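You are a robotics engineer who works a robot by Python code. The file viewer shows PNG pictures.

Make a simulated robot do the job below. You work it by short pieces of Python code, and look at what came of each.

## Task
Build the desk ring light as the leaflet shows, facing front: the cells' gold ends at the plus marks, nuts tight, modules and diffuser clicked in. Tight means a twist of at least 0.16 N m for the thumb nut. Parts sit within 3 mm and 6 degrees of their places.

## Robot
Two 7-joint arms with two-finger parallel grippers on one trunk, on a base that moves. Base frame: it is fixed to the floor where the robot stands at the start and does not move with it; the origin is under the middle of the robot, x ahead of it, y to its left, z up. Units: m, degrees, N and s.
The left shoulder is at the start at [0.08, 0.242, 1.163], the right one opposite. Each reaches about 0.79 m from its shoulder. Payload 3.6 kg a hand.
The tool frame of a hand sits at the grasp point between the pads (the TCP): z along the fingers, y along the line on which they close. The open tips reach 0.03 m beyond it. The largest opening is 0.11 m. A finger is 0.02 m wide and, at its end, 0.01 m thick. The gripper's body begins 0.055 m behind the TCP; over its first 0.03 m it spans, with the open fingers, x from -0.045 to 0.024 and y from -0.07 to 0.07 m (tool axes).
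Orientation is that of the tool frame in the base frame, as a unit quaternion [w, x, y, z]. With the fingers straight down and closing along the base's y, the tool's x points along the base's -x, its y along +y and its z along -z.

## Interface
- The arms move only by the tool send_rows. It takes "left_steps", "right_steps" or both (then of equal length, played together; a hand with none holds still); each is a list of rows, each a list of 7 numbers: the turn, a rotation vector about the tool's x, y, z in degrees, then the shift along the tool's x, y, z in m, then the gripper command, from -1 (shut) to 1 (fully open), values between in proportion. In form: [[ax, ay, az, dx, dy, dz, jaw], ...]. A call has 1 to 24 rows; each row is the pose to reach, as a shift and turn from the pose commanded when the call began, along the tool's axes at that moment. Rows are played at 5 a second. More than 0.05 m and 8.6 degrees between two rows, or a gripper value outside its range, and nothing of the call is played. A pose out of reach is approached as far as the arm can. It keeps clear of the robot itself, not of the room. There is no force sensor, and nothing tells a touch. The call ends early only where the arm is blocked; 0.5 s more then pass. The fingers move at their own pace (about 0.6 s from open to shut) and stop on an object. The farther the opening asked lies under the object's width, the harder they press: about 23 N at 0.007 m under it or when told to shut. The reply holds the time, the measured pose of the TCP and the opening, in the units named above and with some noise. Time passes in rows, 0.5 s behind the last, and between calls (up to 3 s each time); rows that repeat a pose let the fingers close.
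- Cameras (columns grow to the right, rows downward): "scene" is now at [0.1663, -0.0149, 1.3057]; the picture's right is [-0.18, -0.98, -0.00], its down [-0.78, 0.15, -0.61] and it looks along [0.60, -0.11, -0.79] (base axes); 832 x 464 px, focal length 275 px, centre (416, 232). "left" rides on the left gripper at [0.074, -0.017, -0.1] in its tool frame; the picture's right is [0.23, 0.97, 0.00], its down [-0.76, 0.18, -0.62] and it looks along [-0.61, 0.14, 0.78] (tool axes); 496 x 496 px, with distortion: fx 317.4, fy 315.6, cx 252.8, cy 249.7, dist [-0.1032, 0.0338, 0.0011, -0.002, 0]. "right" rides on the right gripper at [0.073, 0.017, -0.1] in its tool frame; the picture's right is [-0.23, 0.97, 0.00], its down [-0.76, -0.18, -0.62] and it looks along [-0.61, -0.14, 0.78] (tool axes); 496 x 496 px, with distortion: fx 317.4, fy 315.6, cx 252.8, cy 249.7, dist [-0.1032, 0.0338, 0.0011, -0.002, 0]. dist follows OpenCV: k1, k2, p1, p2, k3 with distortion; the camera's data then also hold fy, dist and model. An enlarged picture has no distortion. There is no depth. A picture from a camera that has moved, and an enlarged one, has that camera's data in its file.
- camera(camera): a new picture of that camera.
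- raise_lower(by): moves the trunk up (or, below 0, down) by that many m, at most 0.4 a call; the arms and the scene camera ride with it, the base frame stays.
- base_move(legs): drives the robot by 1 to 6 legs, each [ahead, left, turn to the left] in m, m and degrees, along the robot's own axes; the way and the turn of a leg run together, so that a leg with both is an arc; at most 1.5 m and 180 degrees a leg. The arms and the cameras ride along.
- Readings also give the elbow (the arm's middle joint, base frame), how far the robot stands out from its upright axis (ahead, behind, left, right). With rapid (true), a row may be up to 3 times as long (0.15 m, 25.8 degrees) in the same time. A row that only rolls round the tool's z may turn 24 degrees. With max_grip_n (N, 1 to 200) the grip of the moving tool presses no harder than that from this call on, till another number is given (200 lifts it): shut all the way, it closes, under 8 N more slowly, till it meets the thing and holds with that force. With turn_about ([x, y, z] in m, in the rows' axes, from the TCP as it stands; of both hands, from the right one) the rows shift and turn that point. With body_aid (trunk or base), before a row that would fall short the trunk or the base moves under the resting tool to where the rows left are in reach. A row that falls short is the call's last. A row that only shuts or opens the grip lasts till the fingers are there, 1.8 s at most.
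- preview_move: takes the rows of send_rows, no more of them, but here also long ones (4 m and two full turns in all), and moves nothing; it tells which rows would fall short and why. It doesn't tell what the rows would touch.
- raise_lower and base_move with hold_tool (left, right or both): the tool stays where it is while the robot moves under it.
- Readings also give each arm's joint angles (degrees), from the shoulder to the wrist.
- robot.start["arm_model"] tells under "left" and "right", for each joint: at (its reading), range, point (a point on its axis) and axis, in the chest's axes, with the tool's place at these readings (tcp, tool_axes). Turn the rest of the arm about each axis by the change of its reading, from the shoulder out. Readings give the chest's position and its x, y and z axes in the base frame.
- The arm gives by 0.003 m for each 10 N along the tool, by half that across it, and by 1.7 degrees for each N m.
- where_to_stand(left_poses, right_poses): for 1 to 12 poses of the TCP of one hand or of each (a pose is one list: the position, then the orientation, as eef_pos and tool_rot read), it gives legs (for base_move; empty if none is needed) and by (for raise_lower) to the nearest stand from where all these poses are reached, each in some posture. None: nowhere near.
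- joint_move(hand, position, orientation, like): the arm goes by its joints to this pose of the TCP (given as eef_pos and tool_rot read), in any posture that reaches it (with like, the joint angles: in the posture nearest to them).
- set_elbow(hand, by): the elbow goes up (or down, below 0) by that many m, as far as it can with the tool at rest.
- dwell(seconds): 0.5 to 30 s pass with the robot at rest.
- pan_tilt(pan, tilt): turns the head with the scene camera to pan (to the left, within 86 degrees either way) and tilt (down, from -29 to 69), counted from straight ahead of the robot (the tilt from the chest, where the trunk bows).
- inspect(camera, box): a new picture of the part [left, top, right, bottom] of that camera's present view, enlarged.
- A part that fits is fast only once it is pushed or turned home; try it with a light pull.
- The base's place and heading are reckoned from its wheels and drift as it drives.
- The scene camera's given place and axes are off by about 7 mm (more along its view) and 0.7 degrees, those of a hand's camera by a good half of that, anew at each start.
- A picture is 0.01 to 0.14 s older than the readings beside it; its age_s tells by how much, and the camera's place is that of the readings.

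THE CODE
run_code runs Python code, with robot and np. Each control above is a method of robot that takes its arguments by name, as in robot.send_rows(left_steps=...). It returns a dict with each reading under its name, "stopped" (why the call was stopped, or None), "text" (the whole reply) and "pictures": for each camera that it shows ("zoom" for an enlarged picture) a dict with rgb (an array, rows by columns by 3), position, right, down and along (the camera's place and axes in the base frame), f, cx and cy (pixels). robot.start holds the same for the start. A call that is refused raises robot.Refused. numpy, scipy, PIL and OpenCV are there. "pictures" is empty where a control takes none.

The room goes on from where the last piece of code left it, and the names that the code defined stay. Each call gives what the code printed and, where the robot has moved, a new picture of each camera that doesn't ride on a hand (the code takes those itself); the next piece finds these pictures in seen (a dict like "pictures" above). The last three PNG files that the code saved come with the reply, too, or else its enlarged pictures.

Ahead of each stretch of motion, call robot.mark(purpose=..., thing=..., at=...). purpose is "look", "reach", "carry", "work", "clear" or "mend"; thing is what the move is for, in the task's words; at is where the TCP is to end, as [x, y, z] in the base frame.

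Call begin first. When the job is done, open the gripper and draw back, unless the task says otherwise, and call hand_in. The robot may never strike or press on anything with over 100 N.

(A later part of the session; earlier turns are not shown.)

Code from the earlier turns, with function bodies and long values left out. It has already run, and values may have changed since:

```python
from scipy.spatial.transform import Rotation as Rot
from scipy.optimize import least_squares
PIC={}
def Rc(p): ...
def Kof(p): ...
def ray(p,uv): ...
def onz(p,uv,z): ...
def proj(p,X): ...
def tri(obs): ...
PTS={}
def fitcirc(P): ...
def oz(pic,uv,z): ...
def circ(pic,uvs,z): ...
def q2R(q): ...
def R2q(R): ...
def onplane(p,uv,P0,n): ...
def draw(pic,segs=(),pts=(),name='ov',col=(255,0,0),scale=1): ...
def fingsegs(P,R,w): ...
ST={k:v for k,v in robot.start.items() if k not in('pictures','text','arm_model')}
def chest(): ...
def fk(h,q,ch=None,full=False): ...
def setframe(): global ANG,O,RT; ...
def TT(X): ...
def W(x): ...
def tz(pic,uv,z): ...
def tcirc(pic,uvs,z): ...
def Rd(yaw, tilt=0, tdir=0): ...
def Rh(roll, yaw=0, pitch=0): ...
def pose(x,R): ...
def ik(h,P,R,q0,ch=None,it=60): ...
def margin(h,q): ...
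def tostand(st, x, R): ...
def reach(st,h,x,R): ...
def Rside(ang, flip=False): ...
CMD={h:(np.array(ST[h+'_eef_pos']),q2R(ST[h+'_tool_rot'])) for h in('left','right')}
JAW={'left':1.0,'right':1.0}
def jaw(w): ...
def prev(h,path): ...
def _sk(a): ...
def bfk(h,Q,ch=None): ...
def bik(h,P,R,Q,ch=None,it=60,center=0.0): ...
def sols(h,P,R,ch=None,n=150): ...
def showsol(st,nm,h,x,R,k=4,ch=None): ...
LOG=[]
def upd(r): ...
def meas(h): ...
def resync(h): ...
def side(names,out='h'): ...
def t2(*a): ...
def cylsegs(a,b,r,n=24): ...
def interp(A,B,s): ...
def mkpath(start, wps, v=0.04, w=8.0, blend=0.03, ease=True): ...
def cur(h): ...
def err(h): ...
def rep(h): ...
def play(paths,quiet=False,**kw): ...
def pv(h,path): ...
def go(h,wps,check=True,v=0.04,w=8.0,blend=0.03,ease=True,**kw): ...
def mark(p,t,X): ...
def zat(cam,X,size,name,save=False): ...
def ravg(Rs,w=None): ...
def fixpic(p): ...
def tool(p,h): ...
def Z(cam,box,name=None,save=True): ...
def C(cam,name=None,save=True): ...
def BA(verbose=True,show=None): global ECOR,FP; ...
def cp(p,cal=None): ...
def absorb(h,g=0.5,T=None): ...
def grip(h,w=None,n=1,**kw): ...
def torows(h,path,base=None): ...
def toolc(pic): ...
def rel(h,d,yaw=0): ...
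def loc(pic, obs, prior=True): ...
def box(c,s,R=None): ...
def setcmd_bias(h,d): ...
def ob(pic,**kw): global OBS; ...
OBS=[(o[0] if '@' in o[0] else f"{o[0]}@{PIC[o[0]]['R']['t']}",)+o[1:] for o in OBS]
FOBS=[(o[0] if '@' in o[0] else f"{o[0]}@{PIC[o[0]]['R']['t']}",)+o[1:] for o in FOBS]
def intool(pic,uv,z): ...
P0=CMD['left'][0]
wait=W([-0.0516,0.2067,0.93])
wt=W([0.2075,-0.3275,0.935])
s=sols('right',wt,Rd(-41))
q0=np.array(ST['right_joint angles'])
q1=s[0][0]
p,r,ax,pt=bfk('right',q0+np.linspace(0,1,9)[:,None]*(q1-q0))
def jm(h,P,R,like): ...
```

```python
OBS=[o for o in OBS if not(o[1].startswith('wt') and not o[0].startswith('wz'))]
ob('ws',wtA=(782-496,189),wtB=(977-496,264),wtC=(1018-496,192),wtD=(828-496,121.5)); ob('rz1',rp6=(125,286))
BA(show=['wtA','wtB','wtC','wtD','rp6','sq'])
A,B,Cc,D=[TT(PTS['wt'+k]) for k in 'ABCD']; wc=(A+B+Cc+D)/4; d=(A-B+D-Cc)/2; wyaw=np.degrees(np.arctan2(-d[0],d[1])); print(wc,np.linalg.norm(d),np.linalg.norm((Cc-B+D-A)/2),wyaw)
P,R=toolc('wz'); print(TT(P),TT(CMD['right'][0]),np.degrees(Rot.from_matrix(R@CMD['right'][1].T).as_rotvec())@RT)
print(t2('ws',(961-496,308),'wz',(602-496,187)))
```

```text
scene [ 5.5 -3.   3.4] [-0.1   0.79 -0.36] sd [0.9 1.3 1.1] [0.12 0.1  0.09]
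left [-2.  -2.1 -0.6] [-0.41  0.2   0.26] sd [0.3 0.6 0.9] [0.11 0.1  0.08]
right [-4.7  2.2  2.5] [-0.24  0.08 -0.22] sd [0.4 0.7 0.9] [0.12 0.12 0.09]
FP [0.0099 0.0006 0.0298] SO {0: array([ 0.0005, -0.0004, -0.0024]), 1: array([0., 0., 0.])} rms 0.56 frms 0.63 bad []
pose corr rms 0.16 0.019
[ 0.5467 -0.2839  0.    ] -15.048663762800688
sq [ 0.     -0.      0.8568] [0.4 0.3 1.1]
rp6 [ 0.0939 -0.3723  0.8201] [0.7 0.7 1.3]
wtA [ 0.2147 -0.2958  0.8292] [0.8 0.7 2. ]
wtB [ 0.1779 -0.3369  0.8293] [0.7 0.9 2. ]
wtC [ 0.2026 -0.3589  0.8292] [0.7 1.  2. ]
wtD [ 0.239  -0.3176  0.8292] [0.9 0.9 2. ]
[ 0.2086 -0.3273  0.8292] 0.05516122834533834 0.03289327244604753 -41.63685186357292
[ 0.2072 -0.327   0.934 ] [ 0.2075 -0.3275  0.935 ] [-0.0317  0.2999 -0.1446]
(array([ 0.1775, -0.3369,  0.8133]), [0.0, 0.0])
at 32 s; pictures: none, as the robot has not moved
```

```python
absorb('right',0.6,(P,R))
tg=W([0.2086,-0.3273,0.8505]); Rg=Rd(-41.6)
path=mkpath(cur('right'),[(tg+[0,0,0.03],Rg,jaw(0.07),0.03),(tg,Rg,jaw(0.068),0.018)]); print(len(path),pv('right',path)); P,R,j=path[-1]
play({'right':path+[(P,R,j),(P,R,-1.0)]})
assert 0.05<ST['right_opening']<0.058
Z('right',[130,90,370,330],'wg',False)
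pk=W([0.0388,0,0.8537])
mark('carry','weight',pk)
go('right',[(tg+[0,0,0.055],Rg,-1,0.025),(W([0.13,-0.17,0.925]),Rd(-20),-1),(pk+[0,0,0.06],Rd(0),-1),(pk+[0,0,0.016],Rd(0),-1,0.018)],blend=0.025)
C('right','r2',False); Z('right',[130,90,370,330],'wg2',False); side(['wg','wg2','r2'])
```

```text
5 every row is in reach
right t 33.7 tcp [ 0.2084 -0.3266  0.8511] err mm [-0.2  0.7  0.6] deg [-0.14 -0.09  0.19] open 0.0555 q [  82   31  -76   48  106 -100   88] chest [0.195, -0.1894, 1.1668]
right t 37.2 tcp [0.0391 0.0004 0.8696] err mm [ 0.3  0.4 -0.1] deg [-0.2  -0.26  0.23] open 0.0556 q [  83   12  -88   90  108 -108  113] chest [0.1953, -0.1893, 1.1666]
at 37 s; pictures: scene, h.png
```

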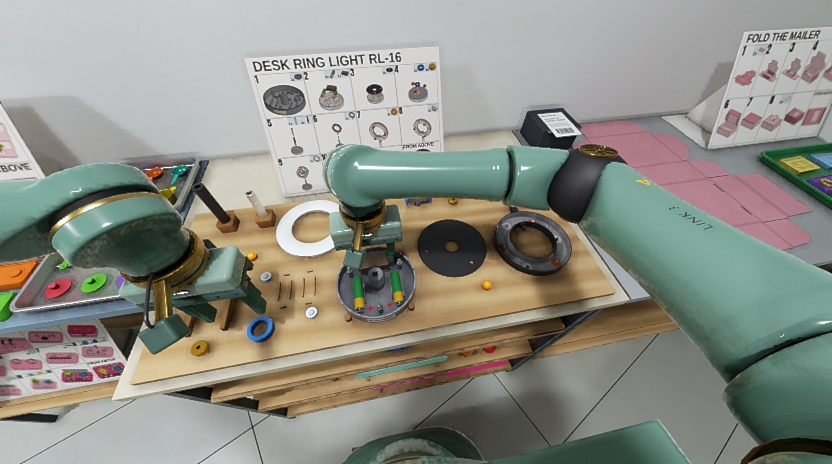

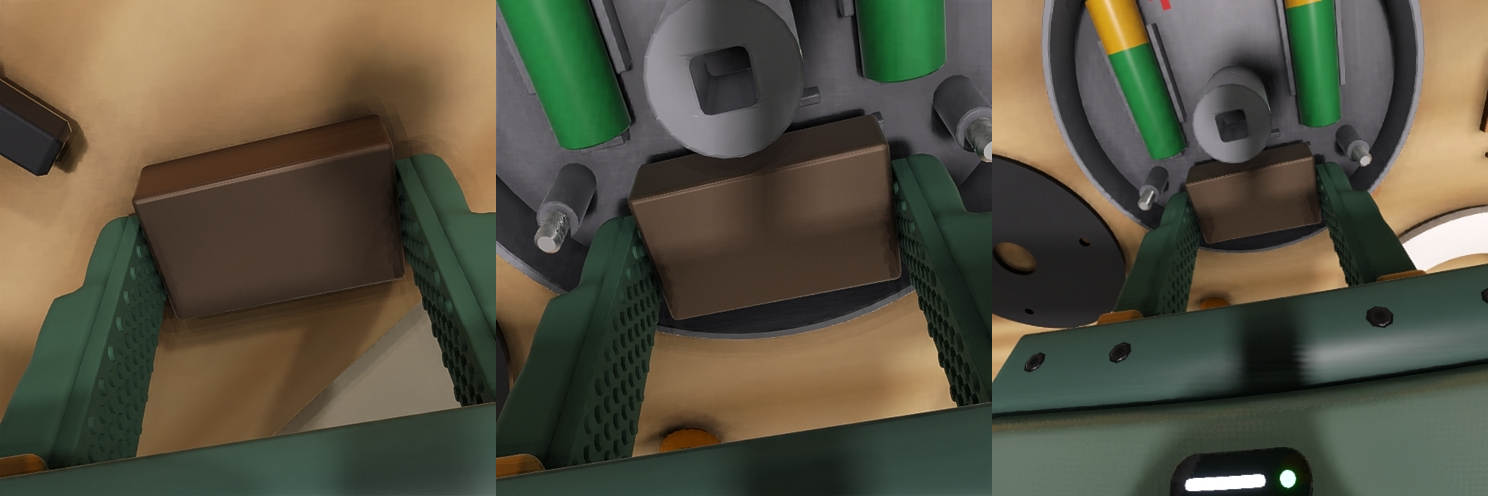

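```python
zat('right',PTS['studL'],84,'e1');zat('right',PTS['sq'],84,'e2');zat('right',PTS['studR'],84,'e3'); side(['e1','e2','e3'],'h1')
zat('right',PTS['cH1'],150,'e4'); Z('right',[290,130,374,214],'e5',False);Z('right',[150,165,234,249],'e6',False); side(['e4','e5','e6'],'h2')
```

```text
at 37 s; pictures: h1.png, h2.png
```

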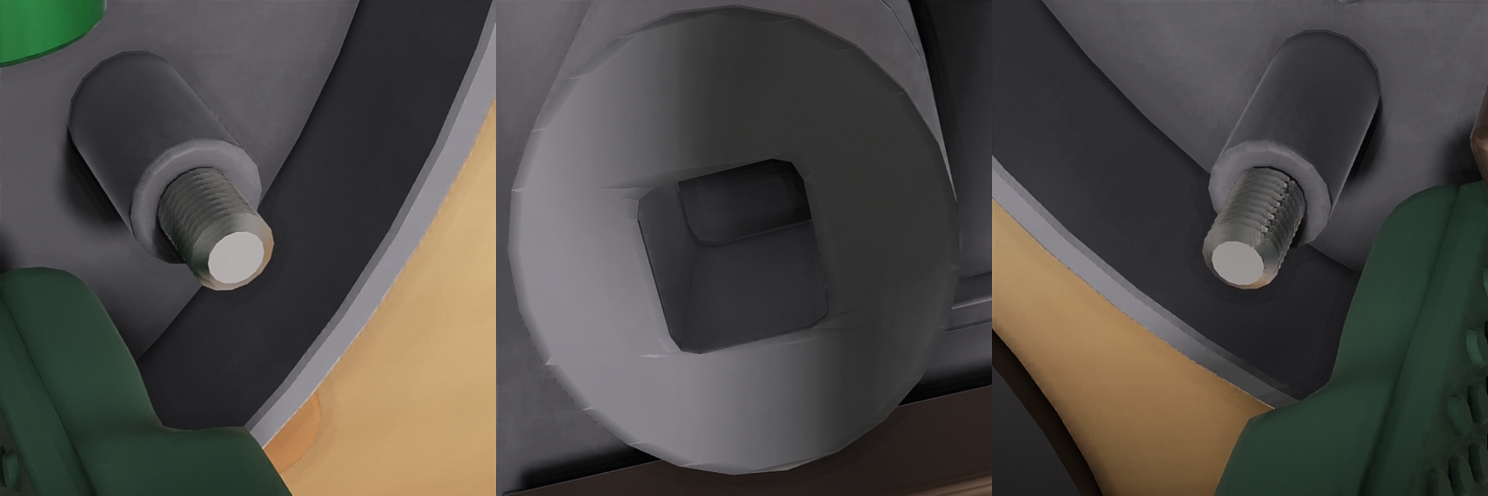

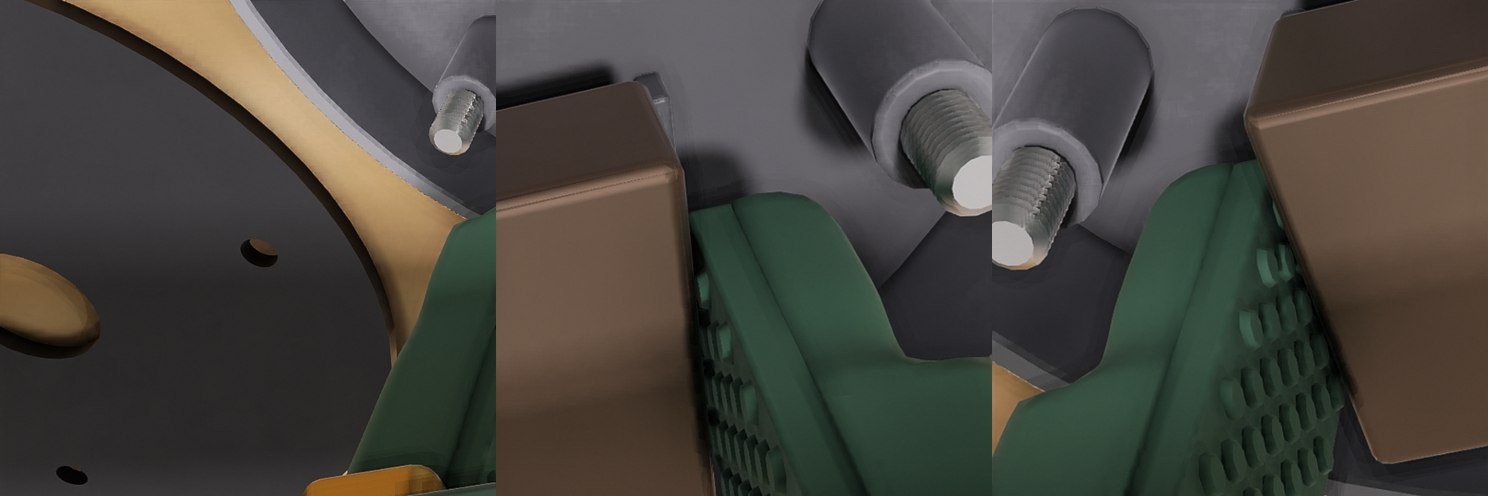

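```python
ob('e1',studL=(236,257.5));ob('e2',sq=(733.5-496,256));ob('e3',studR=(1237.5-992,263));ob('e4',cH1=(259,252.5),cH2=(71.5,475.5),studR=(447.5,141))
BA(show=['sq','studL','cC','cH1'])
P,R=toolc('e1'); print(TT(P),TT(CMD['right'][0]),np.degrees(Rot.from_matrix(R@Rd(0).T).as_rotvec())@RT)
cs=[('e5',(682-496,163)),('e6',(1247-992,118)),('e6',(1375-992,466)),('wg2',(902-496,279))]
for z in(0.020,0.021,0.022):
    c=[intool(p,u,z) for p,u in cs]; print(z,np.mean(c,0),c[0]-c[1],c[1]-c[2],TT(P+R@np.mean(c,0)))
# pocket ribs, from the earlier close views
print('front rib',tz('c6',(30,138),0.8222),'rear rib',tz('a3@4.9',(70,322),0.8222),'front rib',tz('a3@4.9',(50,82),0.8222),'side',tz('a3@4.9',(202,235),0.8222),'sideR',tz('b2@12.3',(668-496,35),0.8222))
```

```text
scene [ 5.8 -3.   3.3] [-0.1   0.77 -0.37] sd [0.9 1.3 1.1] [0.12 0.1  0.09]
left [-1.9 -2.1 -0.9] [-0.44  0.2   0.22] sd [0.3 0.6 0.9] [0.11 0.1  0.08]
right [-4.5  2.1  2.5] [-0.26  0.02 -0.18] sd [0.4 0.7 0.9] [0.11 0.11 0.08]
FP [0.0099 0.0007 0.0298] SO {0: array([ 0.0005, -0.0003, -0.0019]), 1: array([0., 0., 0.])} rms 0.58 frms 0.64 bad []
pose corr rms 0.19 0.02
[ 0.5467 -0.284   0.    ] -14.924189934933421
sq [-0.     -0.      0.8568] [0.4 0.3 1.1]
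studL [0.028  0.0485 0.8474] [0.4 0.3 1.1]
cH1 [ 0.0602 -0.1129  0.8152] [0.5 0.4 1.2]
cC [ 0.0624 -0.1691  0.8153] [0.5 0.5 1.2]
[0.0388 0.0003 0.8701] [0.0388 0.     0.8697] [-0.1831 -0.3068  0.0837]
0.02 [0.0018 0.0005 0.02  ] [ 0.0003  0.0537 -0.    ] [0.0322 0.0005 0.    ] [0.0371 0.0007 0.8501]
0.021 [0.0012 0.0004 0.021 ] [0.0003 0.0542 0.    ] [ 0.0325  0.0005 -0.    ] [0.0377 0.0006 0.8491]
0.022 [0.0006 0.0003 0.022 ] [0.0003 0.0546 0.    ] [0.0327 0.0005 0.    ] [0.0383 0.0005 0.8481]
front rib [ 0.0213 -0.0127  0.8222] rear rib [0.0548 0.009  0.8222] front rib [0.0184 0.0136 0.8222] side [0.0361 0.0306 0.8222] sideR [ 0.0316 -0.0298  0.8222]
at 37 s; pictures: none, as the robot has not moved
```

```python
A=rel('right',[-0.0001,-0.0004,-0.005]);B=rel('right',[-0.0001,-0.0004,-0.0157])
path=mkpath(cur('right'),[(*A,-1),(*B,-1)],v=0.005,blend=0.002,ease=False)
play({'right':path})
Z('right',[130,90,370,330],'wg3',False); side(['wg2','wg3'])
```

```text
right t 38.3 tcp [0.0381 0.0006 0.8553] err mm [-0.6  1.   1.3] deg [-0.08 -0.24  0.23] open 0.0556 q [  81   12  -88   90  106 -106  112] chest [0.195, -0.1894, 1.1667]
at 38 s; pictures: scene, h.png
```

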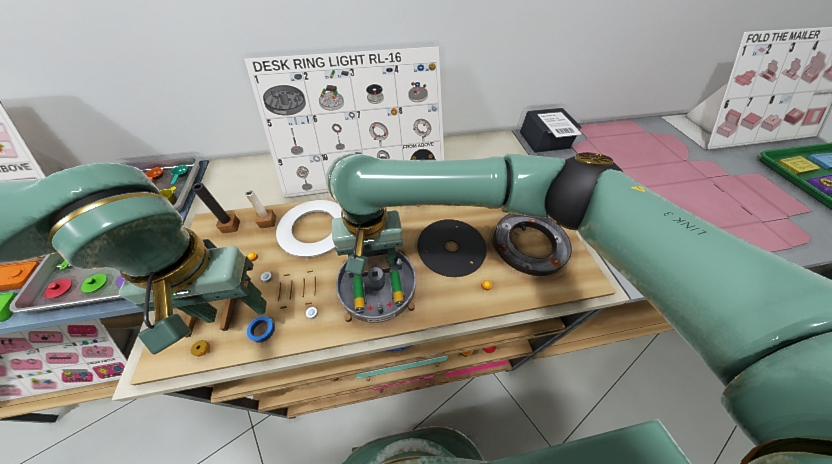

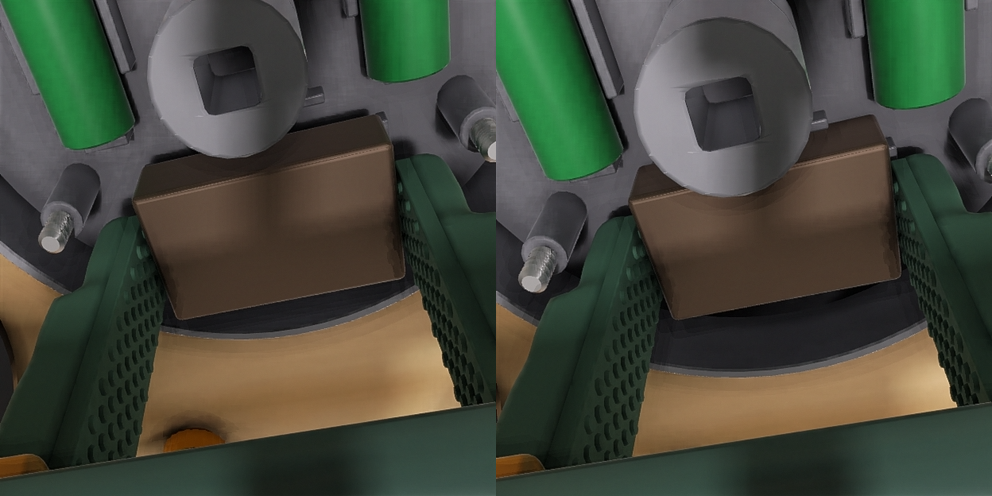

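```python
print('post',tcirc('e2',[(510-496,225),(958-496,255),(755-496,474),(735-496,5),(578-496,70),(905-496,400)],0.8568))
hs=[TT(PTS[k]) for k in('cH1','cH2','cH3')]; cc=np.mean(hs,0)
ca=np.degrees(np.angle(np.mean([np.exp(3j*np.arctan2(*(h_-cc)[1::-1])) for h_ in hs]))/3); print(cc,TT(PTS['cC']),ca)
cyaw=32.6
u=np.array([np.sin(np.radians(cyaw)),-np.cos(np.radians(cyaw)),0])
gp=W([cc[0],cc[1],0.843])+RT@u*0.0425
mark('clear','weight',rel('right',[0,0,0.05])[0])
A=rel('right',[0,0,0.0004])
play({'right':[(*A,jaw(0.0605))]},quiet=True)
mark('reach','cover',gp)
go('right',[(A[0]+[0,0,0.05],A[1],jaw(0.0605),0.022),(W([0.06,-0.1,0.915]),Rd(15),jaw(0.07)),(gp+[0,0,0.055],Rd(cyaw),jaw(0.075)),(gp+[0,0,0.022],Rd(cyaw),jaw(0.075),0.02)],blend=0.02)
C('right','r2',False); zat('scene',W([0.02,0,0.825]),84,'c5'); side(['r2','c5'])
```

```text
post (array([ 0.0001, -0.0001]), np.float64(0.014), array([-0.1, -0.2,  0.1,  0.1, -0. ,  0.1]))
[ 0.0626 -0.169   0.8153] [ 0.0624 -0.1691  0.8153] -27.58444686642049
right t 41.7 tcp [ 0.0864 -0.2051  0.8652] err mm [ 1.  -0.3  0.2] deg [ 0.2  -0.16  0.04] open 0.0745 q [  74   40  -74   96  106 -110   56] chest [0.1947, -0.1885, 1.1662]
at 42 s; pictures: scene, h.png
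```

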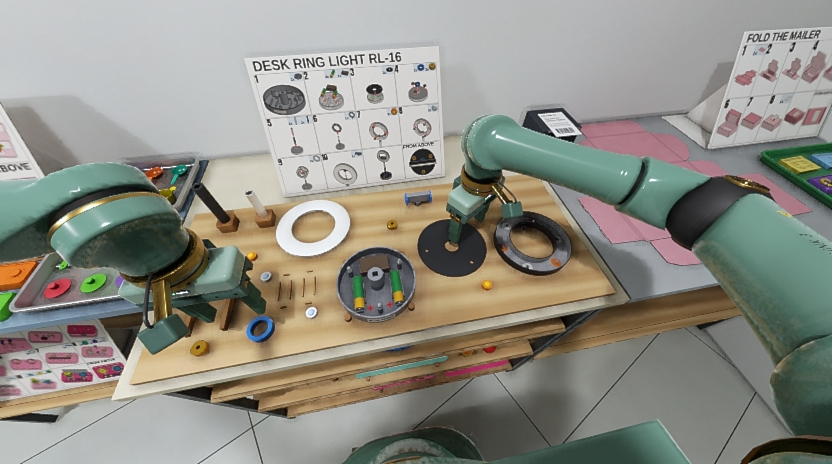

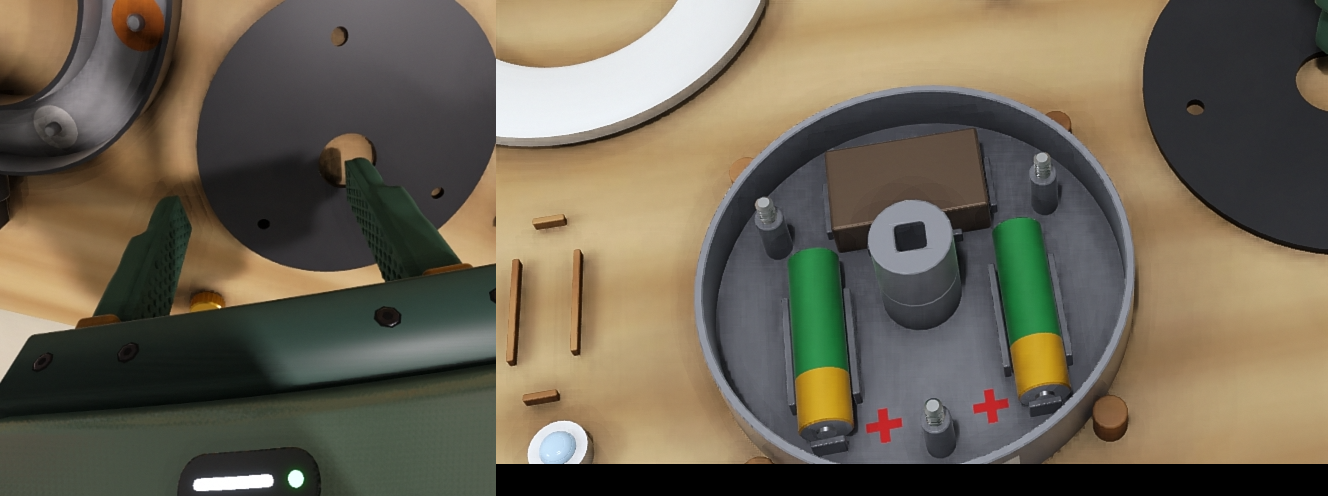

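```python
for i in(1,2,3): zat('right',PTS[f'cH{i}'],84,f'k{i}')
zat('right',PTS['cC'],84,'k0'); Z('right',[30,0,180,150],'k4',False); Z('right',[130,170,230,270],'k5',False)
side(['k1','k2','k3'],'h1'); side(['k0','k4','k5'],'h2')
```

```text
at 42 s; pictures: h1.png, h2.png
```

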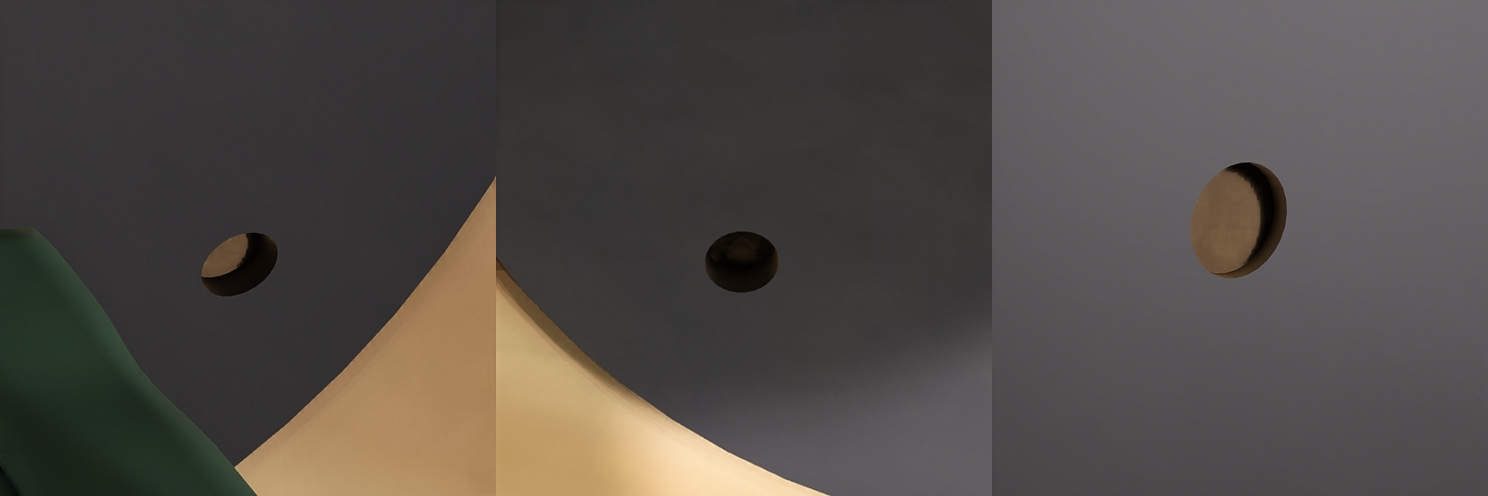

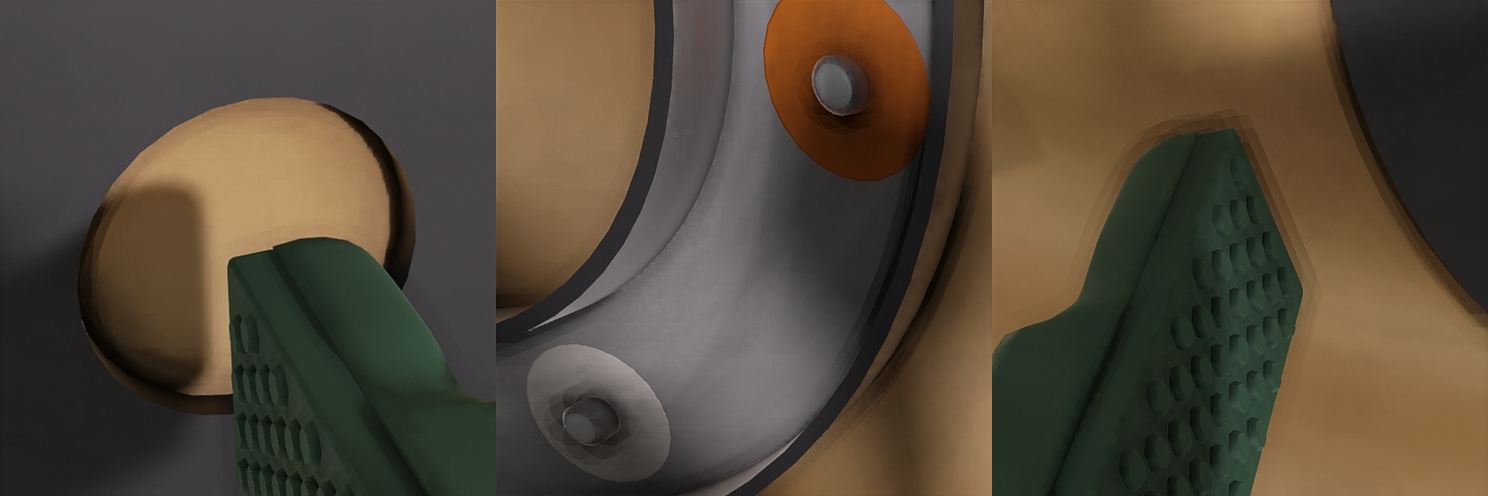

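```python
ob('k1',cH1=(239.5,264.5));ob('k2',cH2=(741.5-496,262));ob('k3',cH3=(1239-992,220));ob('k4',rp2=(832-496,87),rp1=(581-496,428))
for n in('k0','k5'): PIC[n+'@41.7']=PIC[n]
FOBS+=[('k0@41.7','right',1,1,(227,259)),('k5@41.7','right',1,-1,(1234-992,127)),('k5@41.7','right',-1,-1,(1304-992,292))]
BA(show=['sq','studL','cC','cH1','cH2','cH3','rp1','rp2'])
P,R=toolc('k1'); print(TT(P),TT(CMD['right'][0]),np.degrees(Rot.from_matrix(R@Rd(cyaw).T).as_rotvec())@RT)
zc=PTS['cH1'][2]
print('hole',tcirc('k0',[(78,290),(275,97),(415,215),(200,415),(140,152),(105,370),(370,128)],zc))
print('small',tcirc('k3',[(1191-992,232),(1287-992,208),(1248-992,162),(1230-992,278)],zc))
print('outer',fitcirc([tz('k1',(236,467),zc),tz('k1',(495,178),zc),tz('k2',(0,272),zc),tz('k2',(830-496,495),zc),tz('k5',(1340-992,0),zc),tz('r2',(240,33),zc)]))
# thickness: bottom edge of the small hole's far wall
c3=PTS['cH3']
S=[]
for dz in(0,-0.003): S+=cylsegs(c3+[0,0,dz],c3+[0,0,dz-1e-5],0.0033)[:1]
S+=cylsegs((PTS['cH1']+PTS['cH2']+PTS['cH3'])/3,(PTS['cH1']+PTS['cH2']+PTS['cH3'])/3-[0,0,0.003],0.0147)
side([draw('k3',S,name=None),draw('k0',S,name=None)])
```

```text
scene [ 6.  -2.9  3.2] [-0.07  0.74 -0.4 ] sd [0.9 1.2 1.1] [0.12 0.09 0.09]
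left [-2.  -2.1 -1. ] [-0.46  0.22  0.19] sd [0.3 0.6 0.9] [0.11 0.1  0.07]
right [-4.5  2.   2.4] [-0.34  0.04 -0.2 ] sd [0.3 0.6 0.9] [0.11 0.1  0.07]
FP [0.0098 0.0007 0.0298] SO {0: array([ 0.0004, -0.0004, -0.0016]), 1: array([0., 0., 0.])} rms 0.58 frms 0.6 bad []
pose corr rms 0.21 0.02
[ 0.5467 -0.284   0.    ] -14.885429614898632
sq [-0.     -0.      0.8571] [0.3 0.3 1.1]
studL [0.028  0.0485 0.8477] [0.4 0.3 1.1]
cH1 [ 0.0602 -0.1129  0.8157] [0.4 0.4 1.1]
cH2 [ 0.1121 -0.1948  0.8158] [0.5 0.4 1.1]
cH3 [ 0.0152 -0.1988  0.8158] [0.4 0.4 1.1]
cC [ 0.0623 -0.169   0.8157] [0.5 0.4 1.1]
rp1 [ 0.0929 -0.3084  0.8201] [0.5 0.6 1.2]
rp2 [ 0.0377 -0.2764  0.8202] [0.5 0.4 1.2]
[ 0.0854 -0.2059  0.8651] [ 0.0853 -0.2049  0.865 ] [ 0.1825 -0.1878  0.0372]
hole (array([ 0.0626, -0.1688]), np.float64(0.0147), array([-0.1,  0. , -0. , -0. ,  0.1,  0.1, -0. ]))
small (array([ 0.0152, -0.1987]), np.float64(0.0036), array([-0., -0.,  0.,  0.]))
outer (array([ 0.0621, -0.1689]), np.float64(0.0752), array([ 0.1, -0.2,  0.8, -0. , -1.2,  0.5]))
at 42 s; pictures: h.png
```

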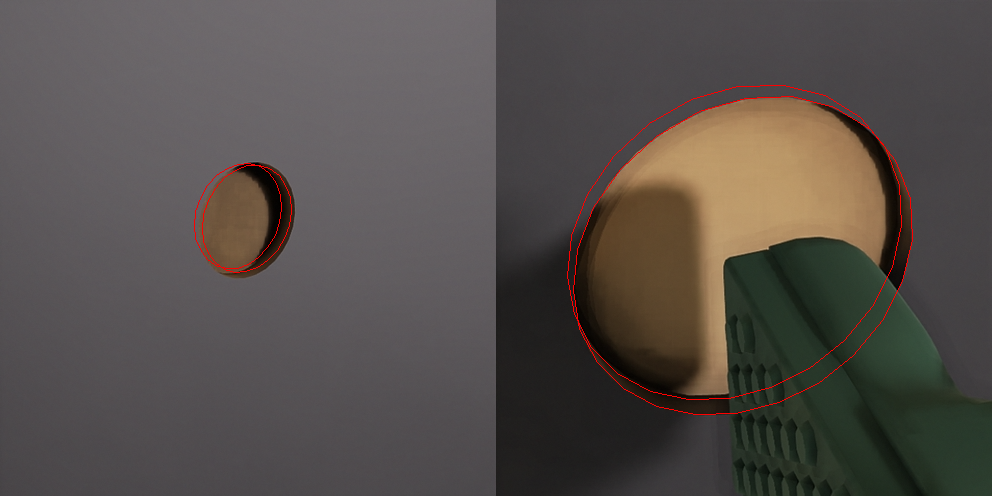

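```python
A=rel('right',[0.0003,0.0008,-0.0219])
path=mkpath(cur('right'),[(*A,jaw(0.075))],v=0.008)
play({'right':path})
for i in(1,2,3): zat('right',PTS[f'cH{i}'],84,f'k{i}')
zat('right',PTS['cC'],100,'k0'); Z('right',[130,170,230,270],'k5',False)
side(['k1','k2','k3'],'h1'); side(['k0','k5'],'h2')
```

```text
right t 42.8 tcp [ 0.0855 -0.2039  0.8448] err mm [-0.1  0.2  1.7] deg [ 0.2  -0.16  0.04] open 0.0745 q [  72   39  -74   94  103 -108   54] chest [0.1947, -0.1886, 1.1662]
at 43 s; pictures: scene, h1.png, h2.png
```

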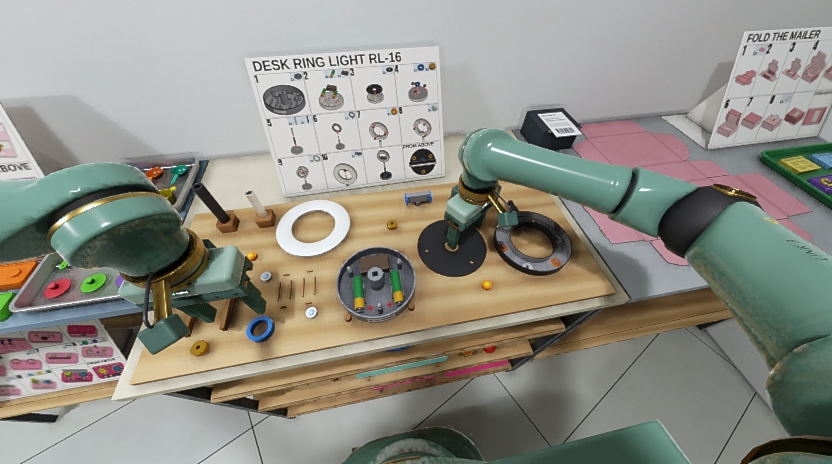

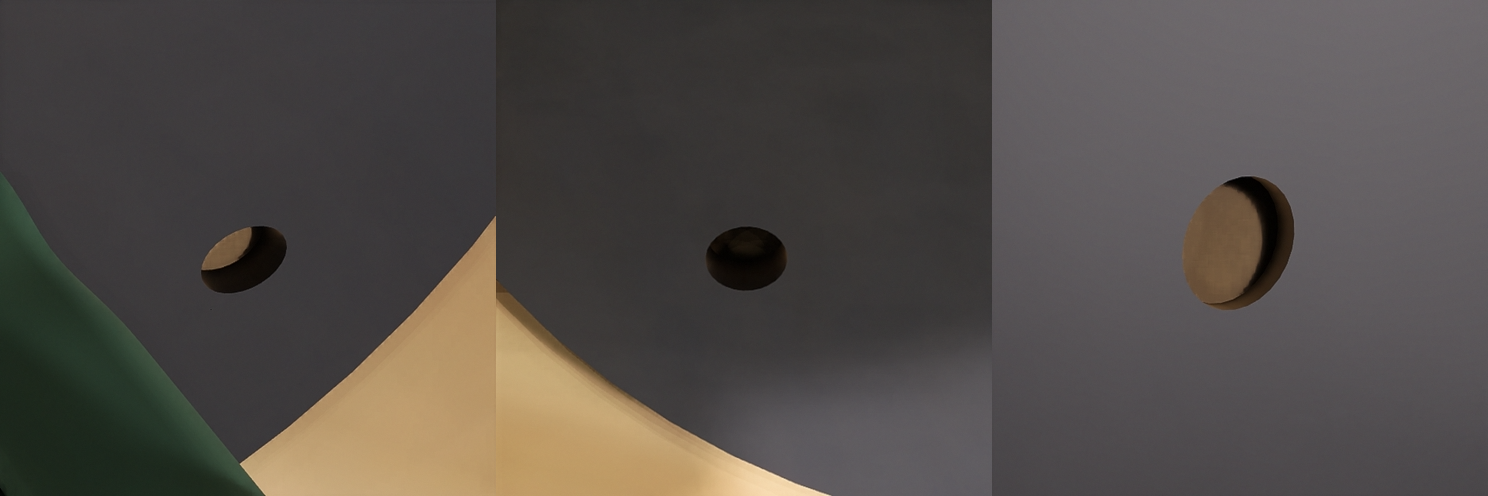

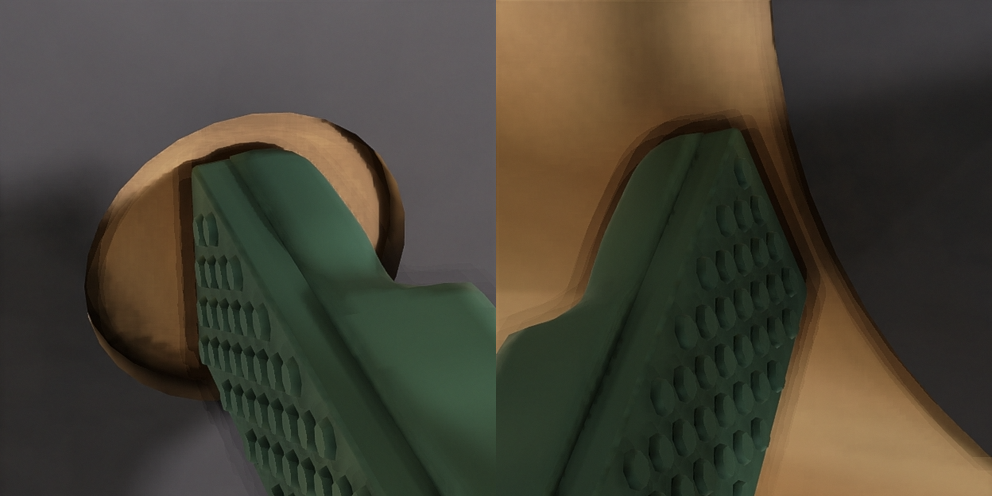

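```python
ob('k1',cH1=(244,260));ob('k2',cH2=(746.5-496,258.5));ob('k3',cH3=(1238.5-992,243))
BA(show=['sq','cH1','cH2','cH3'])
P,R=toolc('k1'); print(TT(P),TT(CMD['right'][0]),np.degrees(Rot.from_matrix(R@Rd(cyaw).T).as_rotvec())@RT)
cc=(PTS['cH1']+PTS['cH2']+PTS['cH3'])/3; print('cover centre in tool',(cc-P)@R)
print([ (l['t'],l['right_joint angles']) for l in LOG[-3:]])
def fkd(h,a,b):
    ch=chest(); return (fk(h,b[h+'_joint angles'],ch)[0]-fk(h,a[h+'_joint angles'],ch)[0])@RT*1000
print(fkd('right',LOG[-2],LOG[-1]))
```

```text
scene [ 6.  -2.9  3.2] [-0.06  0.73 -0.41] sd [0.9 1.2 1.1] [0.12 0.09 0.09]
left [-2.  -2.1 -1.1] [-0.47  0.23  0.18] sd [0.3 0.6 0.9] [0.11 0.09 0.07]
right [-4.5  1.9  2.3] [-0.36  0.05 -0.21] sd [0.3 0.6 0.9] [0.1  0.09 0.07]
FP [0.0099 0.0007 0.0298] SO {0: array([ 0.0004, -0.0004, -0.0015]), 1: array([0., 0., 0.])} rms 0.57 frms 0.6 bad []
pose corr rms 0.22 0.02
[ 0.5468 -0.284   0.    ] -14.870749935858006
sq [-0.     -0.      0.8572] [0.3 0.3 1.1]
cH1 [ 0.0602 -0.1128  0.8159] [0.4 0.3 1.1]
cH2 [ 0.1121 -0.1947  0.816 ] [0.4 0.3 1.1]
cH3 [ 0.0152 -0.1987  0.816 ] [0.4 0.3 1.1]
[ 0.0849 -0.2042  0.8438] [ 0.0855 -0.2041  0.8431] [ 0.1297 -0.2055  0.0271]
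cover centre in tool [-0.0001  0.0419  0.0278]
[(39.1, [81.1, 11.5, -88.4, 89.4, 105.5, -106.3, 111.4]), (41.7, [74.3, 39.9, -74.3, 96.1, 106.5, -110.5, 56.3]), (42.8, [71.8, 39.0, -74.4, 94.5, 103.1, -108.0, 54.4])]
[ -0.6828   1.8316 -21.8112]
at 43 s; pictures: none, as the robot has not moved
```

```python
P0,R0=CMD['right']; A=(P0+R0@[0,-0.001,0.0004],R0)
play({'right':[(*A,jaw(0.068)),(*A,-1.0)]})
assert 0.06<ST['right_opening']<0.067
mark('carry','cover',W([0,-0.0431,0.888]))
go('right',[(A[0]+[0,0,0.02],R0,-1)],v=0.008)
C('right','r2',False); zat('scene',W([0.06,-0.17,0.835]),90,'c5'); side(['r2','c5'])
```

```text
right t 43.9 tcp [ 0.0863 -0.2054  0.8424] err mm [ 0.3 -0.5 -0.3] deg [ 0.05 -0.1   0.04] open 0.0622 q [  72   39  -74   94  103 -108   54] chest [0.1948, -0.1887, 1.1662]
right t 45.1 tcp [ 0.0853 -0.2057  0.8628] err mm [-0.7 -0.8  0.1] deg [ 0.05 -0.1   0.04] open 0.0622 q [  74   40  -75   96  106 -110   56] chest [0.1947, -0.1886, 1.1662]
at 45 s; pictures: scene, h.png
```

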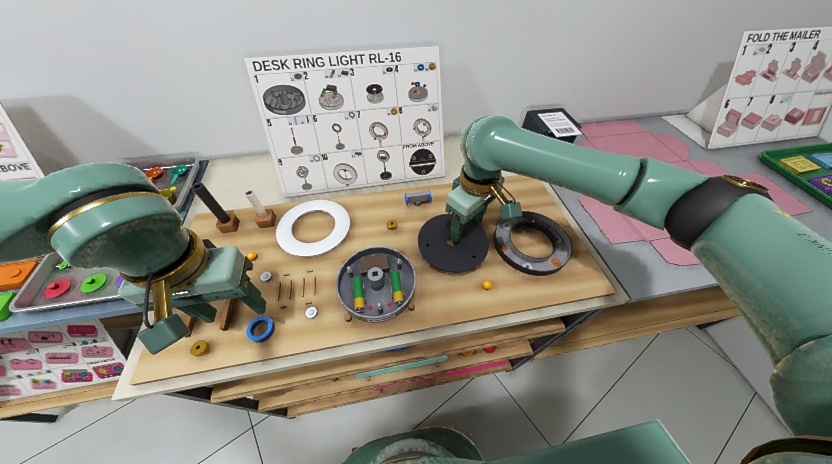

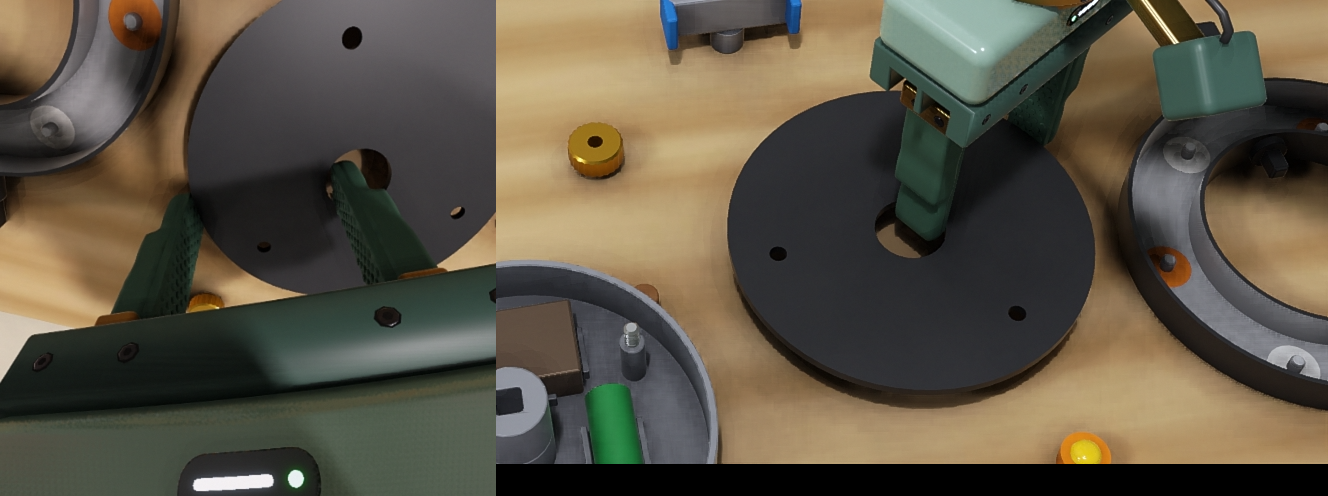

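```python
P,R=toolc(C('right')); 
HT=[(PTS[f'cH{i}']-toolc('k1')[0])@toolc('k1')[1]+[0,0.001,-0.0004] for i in(1,2,3)]
for i in(1,2,3): zat('right',P+R@HT[i-1],84,f'm{i}')
side(['m1','m2','m3'],'h1'); print([proj(cp(f'm{i}'),P+R@HT[i-1]) for i in(1,2,3)])
zat('scene',W([0,0,0.84]),78,'m4',True)
```

```text
[array([[257.9407, 254.4053]]), array([[249.8884, 247.5618]]), array([[242.3116, 240.1544]])]
at 45 s; pictures: h1.png, m4.png
```

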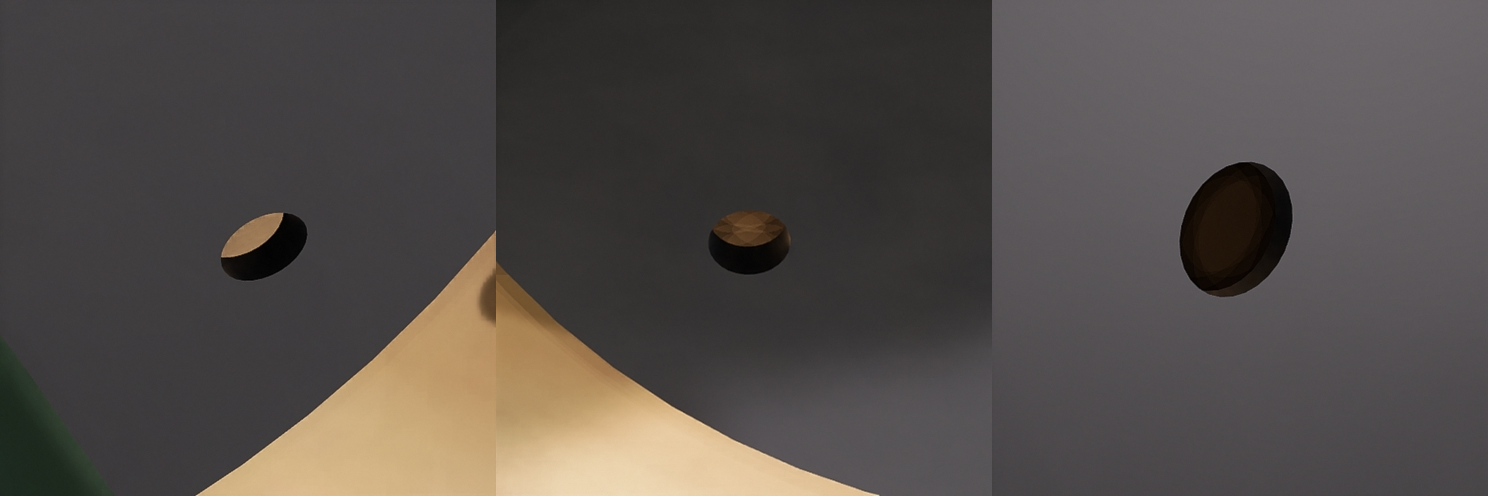

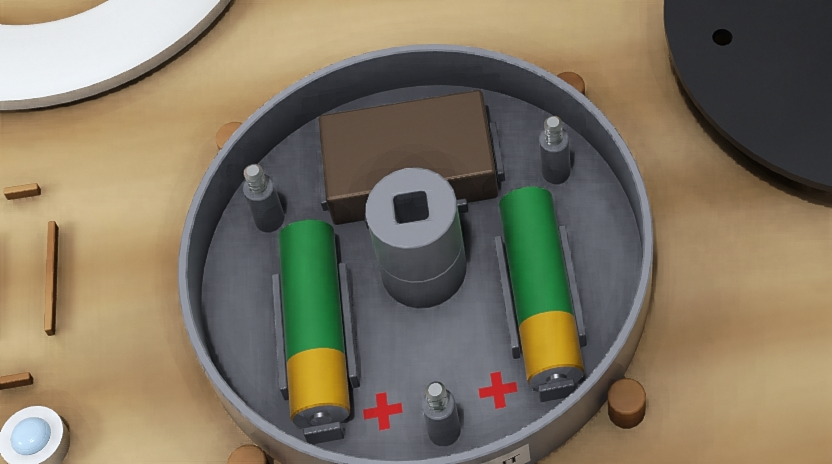

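```python
def fitpose(model,obs,P0,R0,sp=0.01,sr=0.1):
    # model: dict name->point; obs: list (pic,name,uv); returns pose
    def res(x):
        R=R0@Rot.from_rotvec(x[3:]).as_matrix(); r=[]
        for pic,k,uv in obs:
            p=cp(pic); X=P0+x[:3]+R@model[k]; r.extend((proj(p,X)[0]-uv)/np.hypot(1,p['f']*0.0001/np.linalg.norm(X-p['position'])))
        return np.r_[r,x[:3]/sp,x[3:]/sr]
    s=least_squares(res,np.zeros(6),x_scale=0.001); print('fit res',s.fun[:-6].round(1))
    return P0+s.x[:3],R0@Rot.from_rotvec(s.x[3:]).as_matrix()
COV={k:0.056*np.array([np.cos(np.radians(a)),np.sin(np.radians(a)),0]) for k,a in(('1',60),('2',-60),('3',180))}
P,R=toolc('m1')
Pc,Rcv=fitpose(COV,[('m1','1',(264,246.5)),('m2','2',(749-496,242)),('m3','3',(1236-992,229.5))],P+R@[0,0.0429,0.0274],R@Rd(0).T@RT)
tin=(Pc-P)@R; Rin=R.T@Rcv; print(tin,np.degrees(Rot.from_matrix(Rin.T@Rd(0).T@RT).as_rotvec()))
loc('m4',dict(pegFR=(628,396),w1=(30,437)))
print([tz('m4',u,PTS[k][2])-TT(PTS[k]) for k,u in(('sq',(411,207)),('studF',(436,389.5)),('studL',(253,171.5)),('studR',(553,123.5)))])
Rt=RT@Rin.T; Pt=W([0,0,0.8572+0.003+0.012])-Rt@tin
print(TT(Pt),np.degrees(Rot.from_matrix(Rt@Rd(0).T).as_rotvec())@RT)
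P0,R0=CMD['right']
go('right',[(np.r_[P0[:2],Pt[2]+0.012],R0,-1,0.02),((P0+Pt)/2*[1,1,0]+[0,0,Pt[2]+0.014],Rd(14),-1,0.028),(Pt+[0,0,0.004],Rt,-1,0.022),(Pt,Rt,-1,0.01)],blend=0.02,w=5)
C('right','r2',False); zat('scene',W([0,0,0.85]),90,'c5'); side(['r2','c5'])
```

```text
fit res [-0.  0.  0.  0. -0. -0.]
[0.0004 0.0432 0.0275] [-0.0109 -0.265   0.1146]
loc ('scene', 45.1) [ 0.05 -0.03  0.18] [0.01 0.02 0.01] res [-0.2  0.1  0.2 -0.2]
[array([ 0.0003, -0.0008,  0.    ]), array([-0.0001, -0.0015,  0.    ]), array([-0.0004, -0.0007,  0.    ]), array([-0.0001, -0.0007,  0.    ])]
[ 0.0004 -0.0432  0.8997] [-0.0109 -0.265   0.1146]
right t 47.9 tcp [ 0.0002 -0.044   0.9   ] err mm [-0.2 -0.8  0.3] deg [ 0.08 -0.3   0.28] open 0.0622 q [  87   22  -89  107  112 -109  120] chest [0.195, -0.19, 1.1675]
at 48 s; pictures: scene, h.png
```

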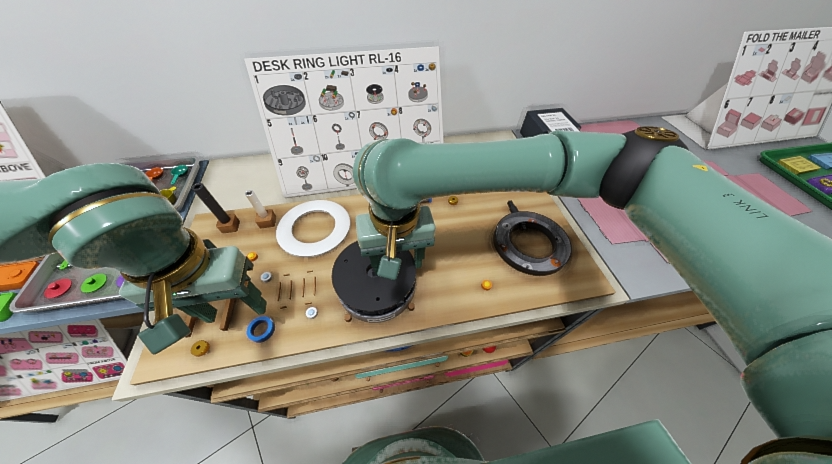

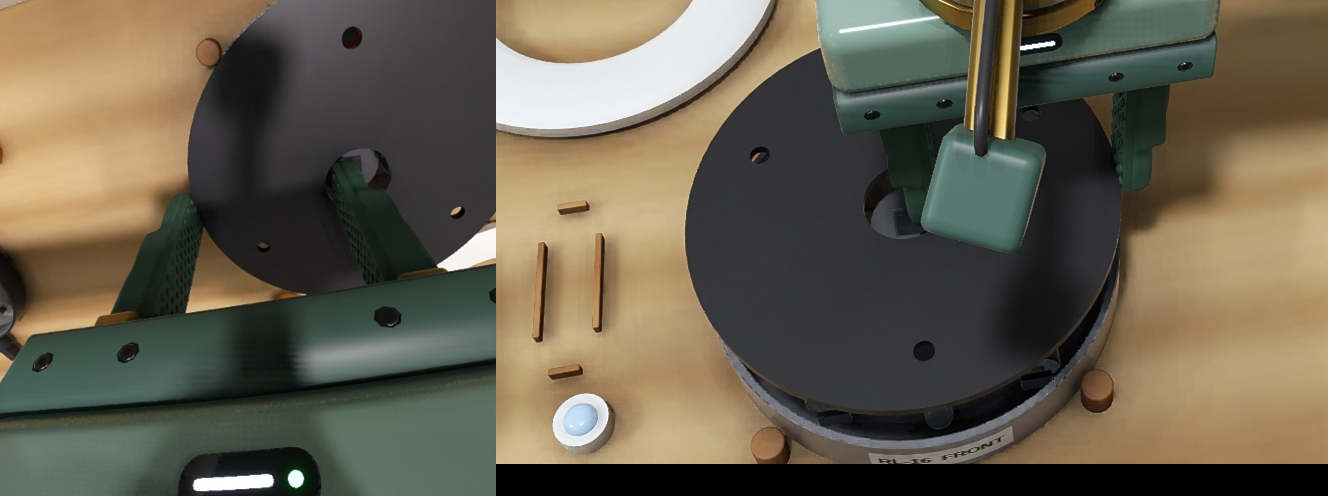

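```python
def bright(n,g=0.55): return (255*(PIC[n]['rgb']/255.)**g).astype(np.uint8)
Z('right',[315,130,405,220],'n0',False); zat('right',PTS['pegFR'],84,'n1'); zat('scene',W([0,0,0.865]),30,'n2')
side([bright('n0'),'n1'],'h1'); side([bright('n2')],'h2')
```

```text
at 48 s; pictures: h1.png, h2.png
```

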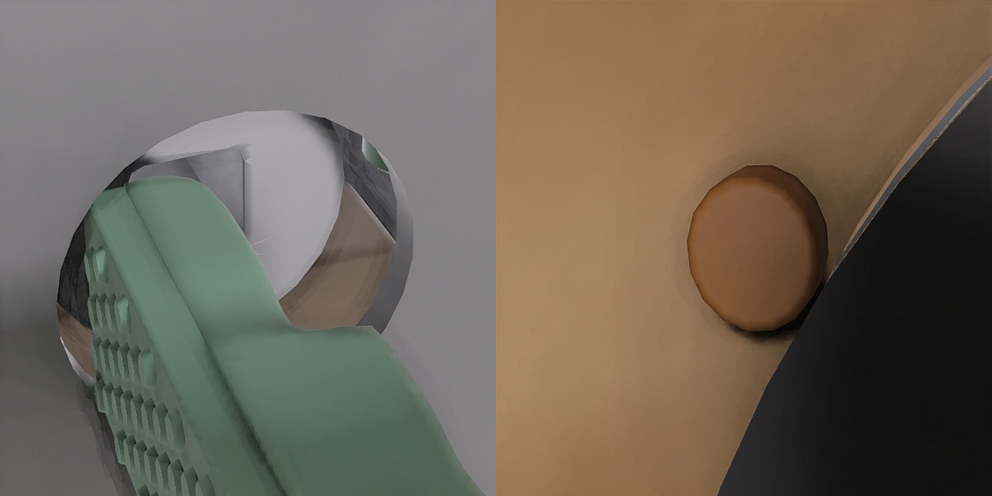

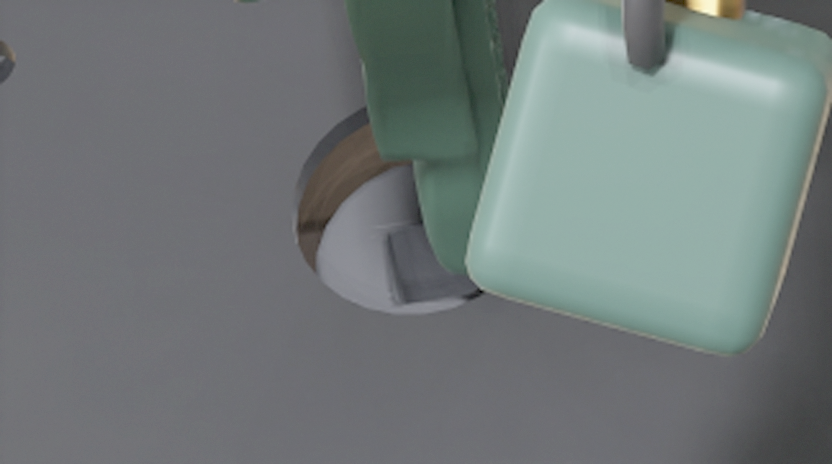

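```python
def circle(c,r,R=None,n=48):
    R=RT if R is None else R; t=np.linspace(0,2*np.pi,n+1); return [np.array(c)+np.c_[r*np.cos(t),r*np.sin(t),0*t]@R.T]
def square(c,a,R=None):
    R=RT if R is None else R; return [np.array(c)+(np.array([[1,1,0],[1,-1,0],[-1,-1,0],[-1,1,0],[1,1,0]])*a/2)@R.T]
print('sq side',[tz('e2',u,PTS['sq'][2]) for u in[(720-496,173),(820-496,240),(755-496,340),(652-496,265)]])
loc('n1',dict(pegFR=(752-496,254)))
P,R=toolc('n0'); Pc=P+R@tin; print('cover',TT(Pc),np.degrees(Rot.from_matrix(RT.T@R@Rin).as_rotvec()))
zp=PTS['sq'][2]
edge=[tz('n0',u,zp) for u in[(329,133),(343,165),(341,205),(322,252),(290,290)]]; print('radii',[round(np.hypot(*e[:2]),4) for e in edge],edge)
print('sq edges',tz('n0',(246,200),zp),tz('n0',(200,153),zp))
PIC['n0b']=dict(PIC['n0'],rgb=bright('n0'));PIC['n2b']=dict(PIC['n2'],rgb=bright('n2'))
S=circle(PTS['sq'],0.014)+square(PTS['sq'],0.0105)+circle(Pc,0.0147,R@Rin)
side([draw('n0b',S,name=None,scale=2)],'h1'); draw('n2b',S,name='h2')
```

```text
sq side [array([-0.005 ,  0.0003,  0.8572]), array([0.0001, 0.0053, 0.8572]), array([ 0.0052, -0.    ,  0.8572]), array([-0.0007, -0.0051,  0.8572])]
loc ('right', 47.9) [-0.34 -0.08 -0.1 ] [ 0.01 -0.01 -0.01] res [-0.1 -0. ]
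cover [-0.0003 -0.001   0.8723] [ 0.0892 -0.3687  0.3037]
radii [np.float64(0.0121), np.float64(0.0126), np.float64(0.0129), np.float64(0.0131), np.float64(0.0133)] [array([-0.0044,  0.0113,  0.8572]), array([-0.0011,  0.0126,  0.8572]), array([0.0028, 0.0125, 0.8572]), array([0.0072, 0.011 , 0.8572]), array([0.0105, 0.0081, 0.8572])]
sq edges [0.0004 0.0041 0.8572] [-0.005   0.0001  0.8572]
at 48 s; pictures: h1.png, h2.png
```

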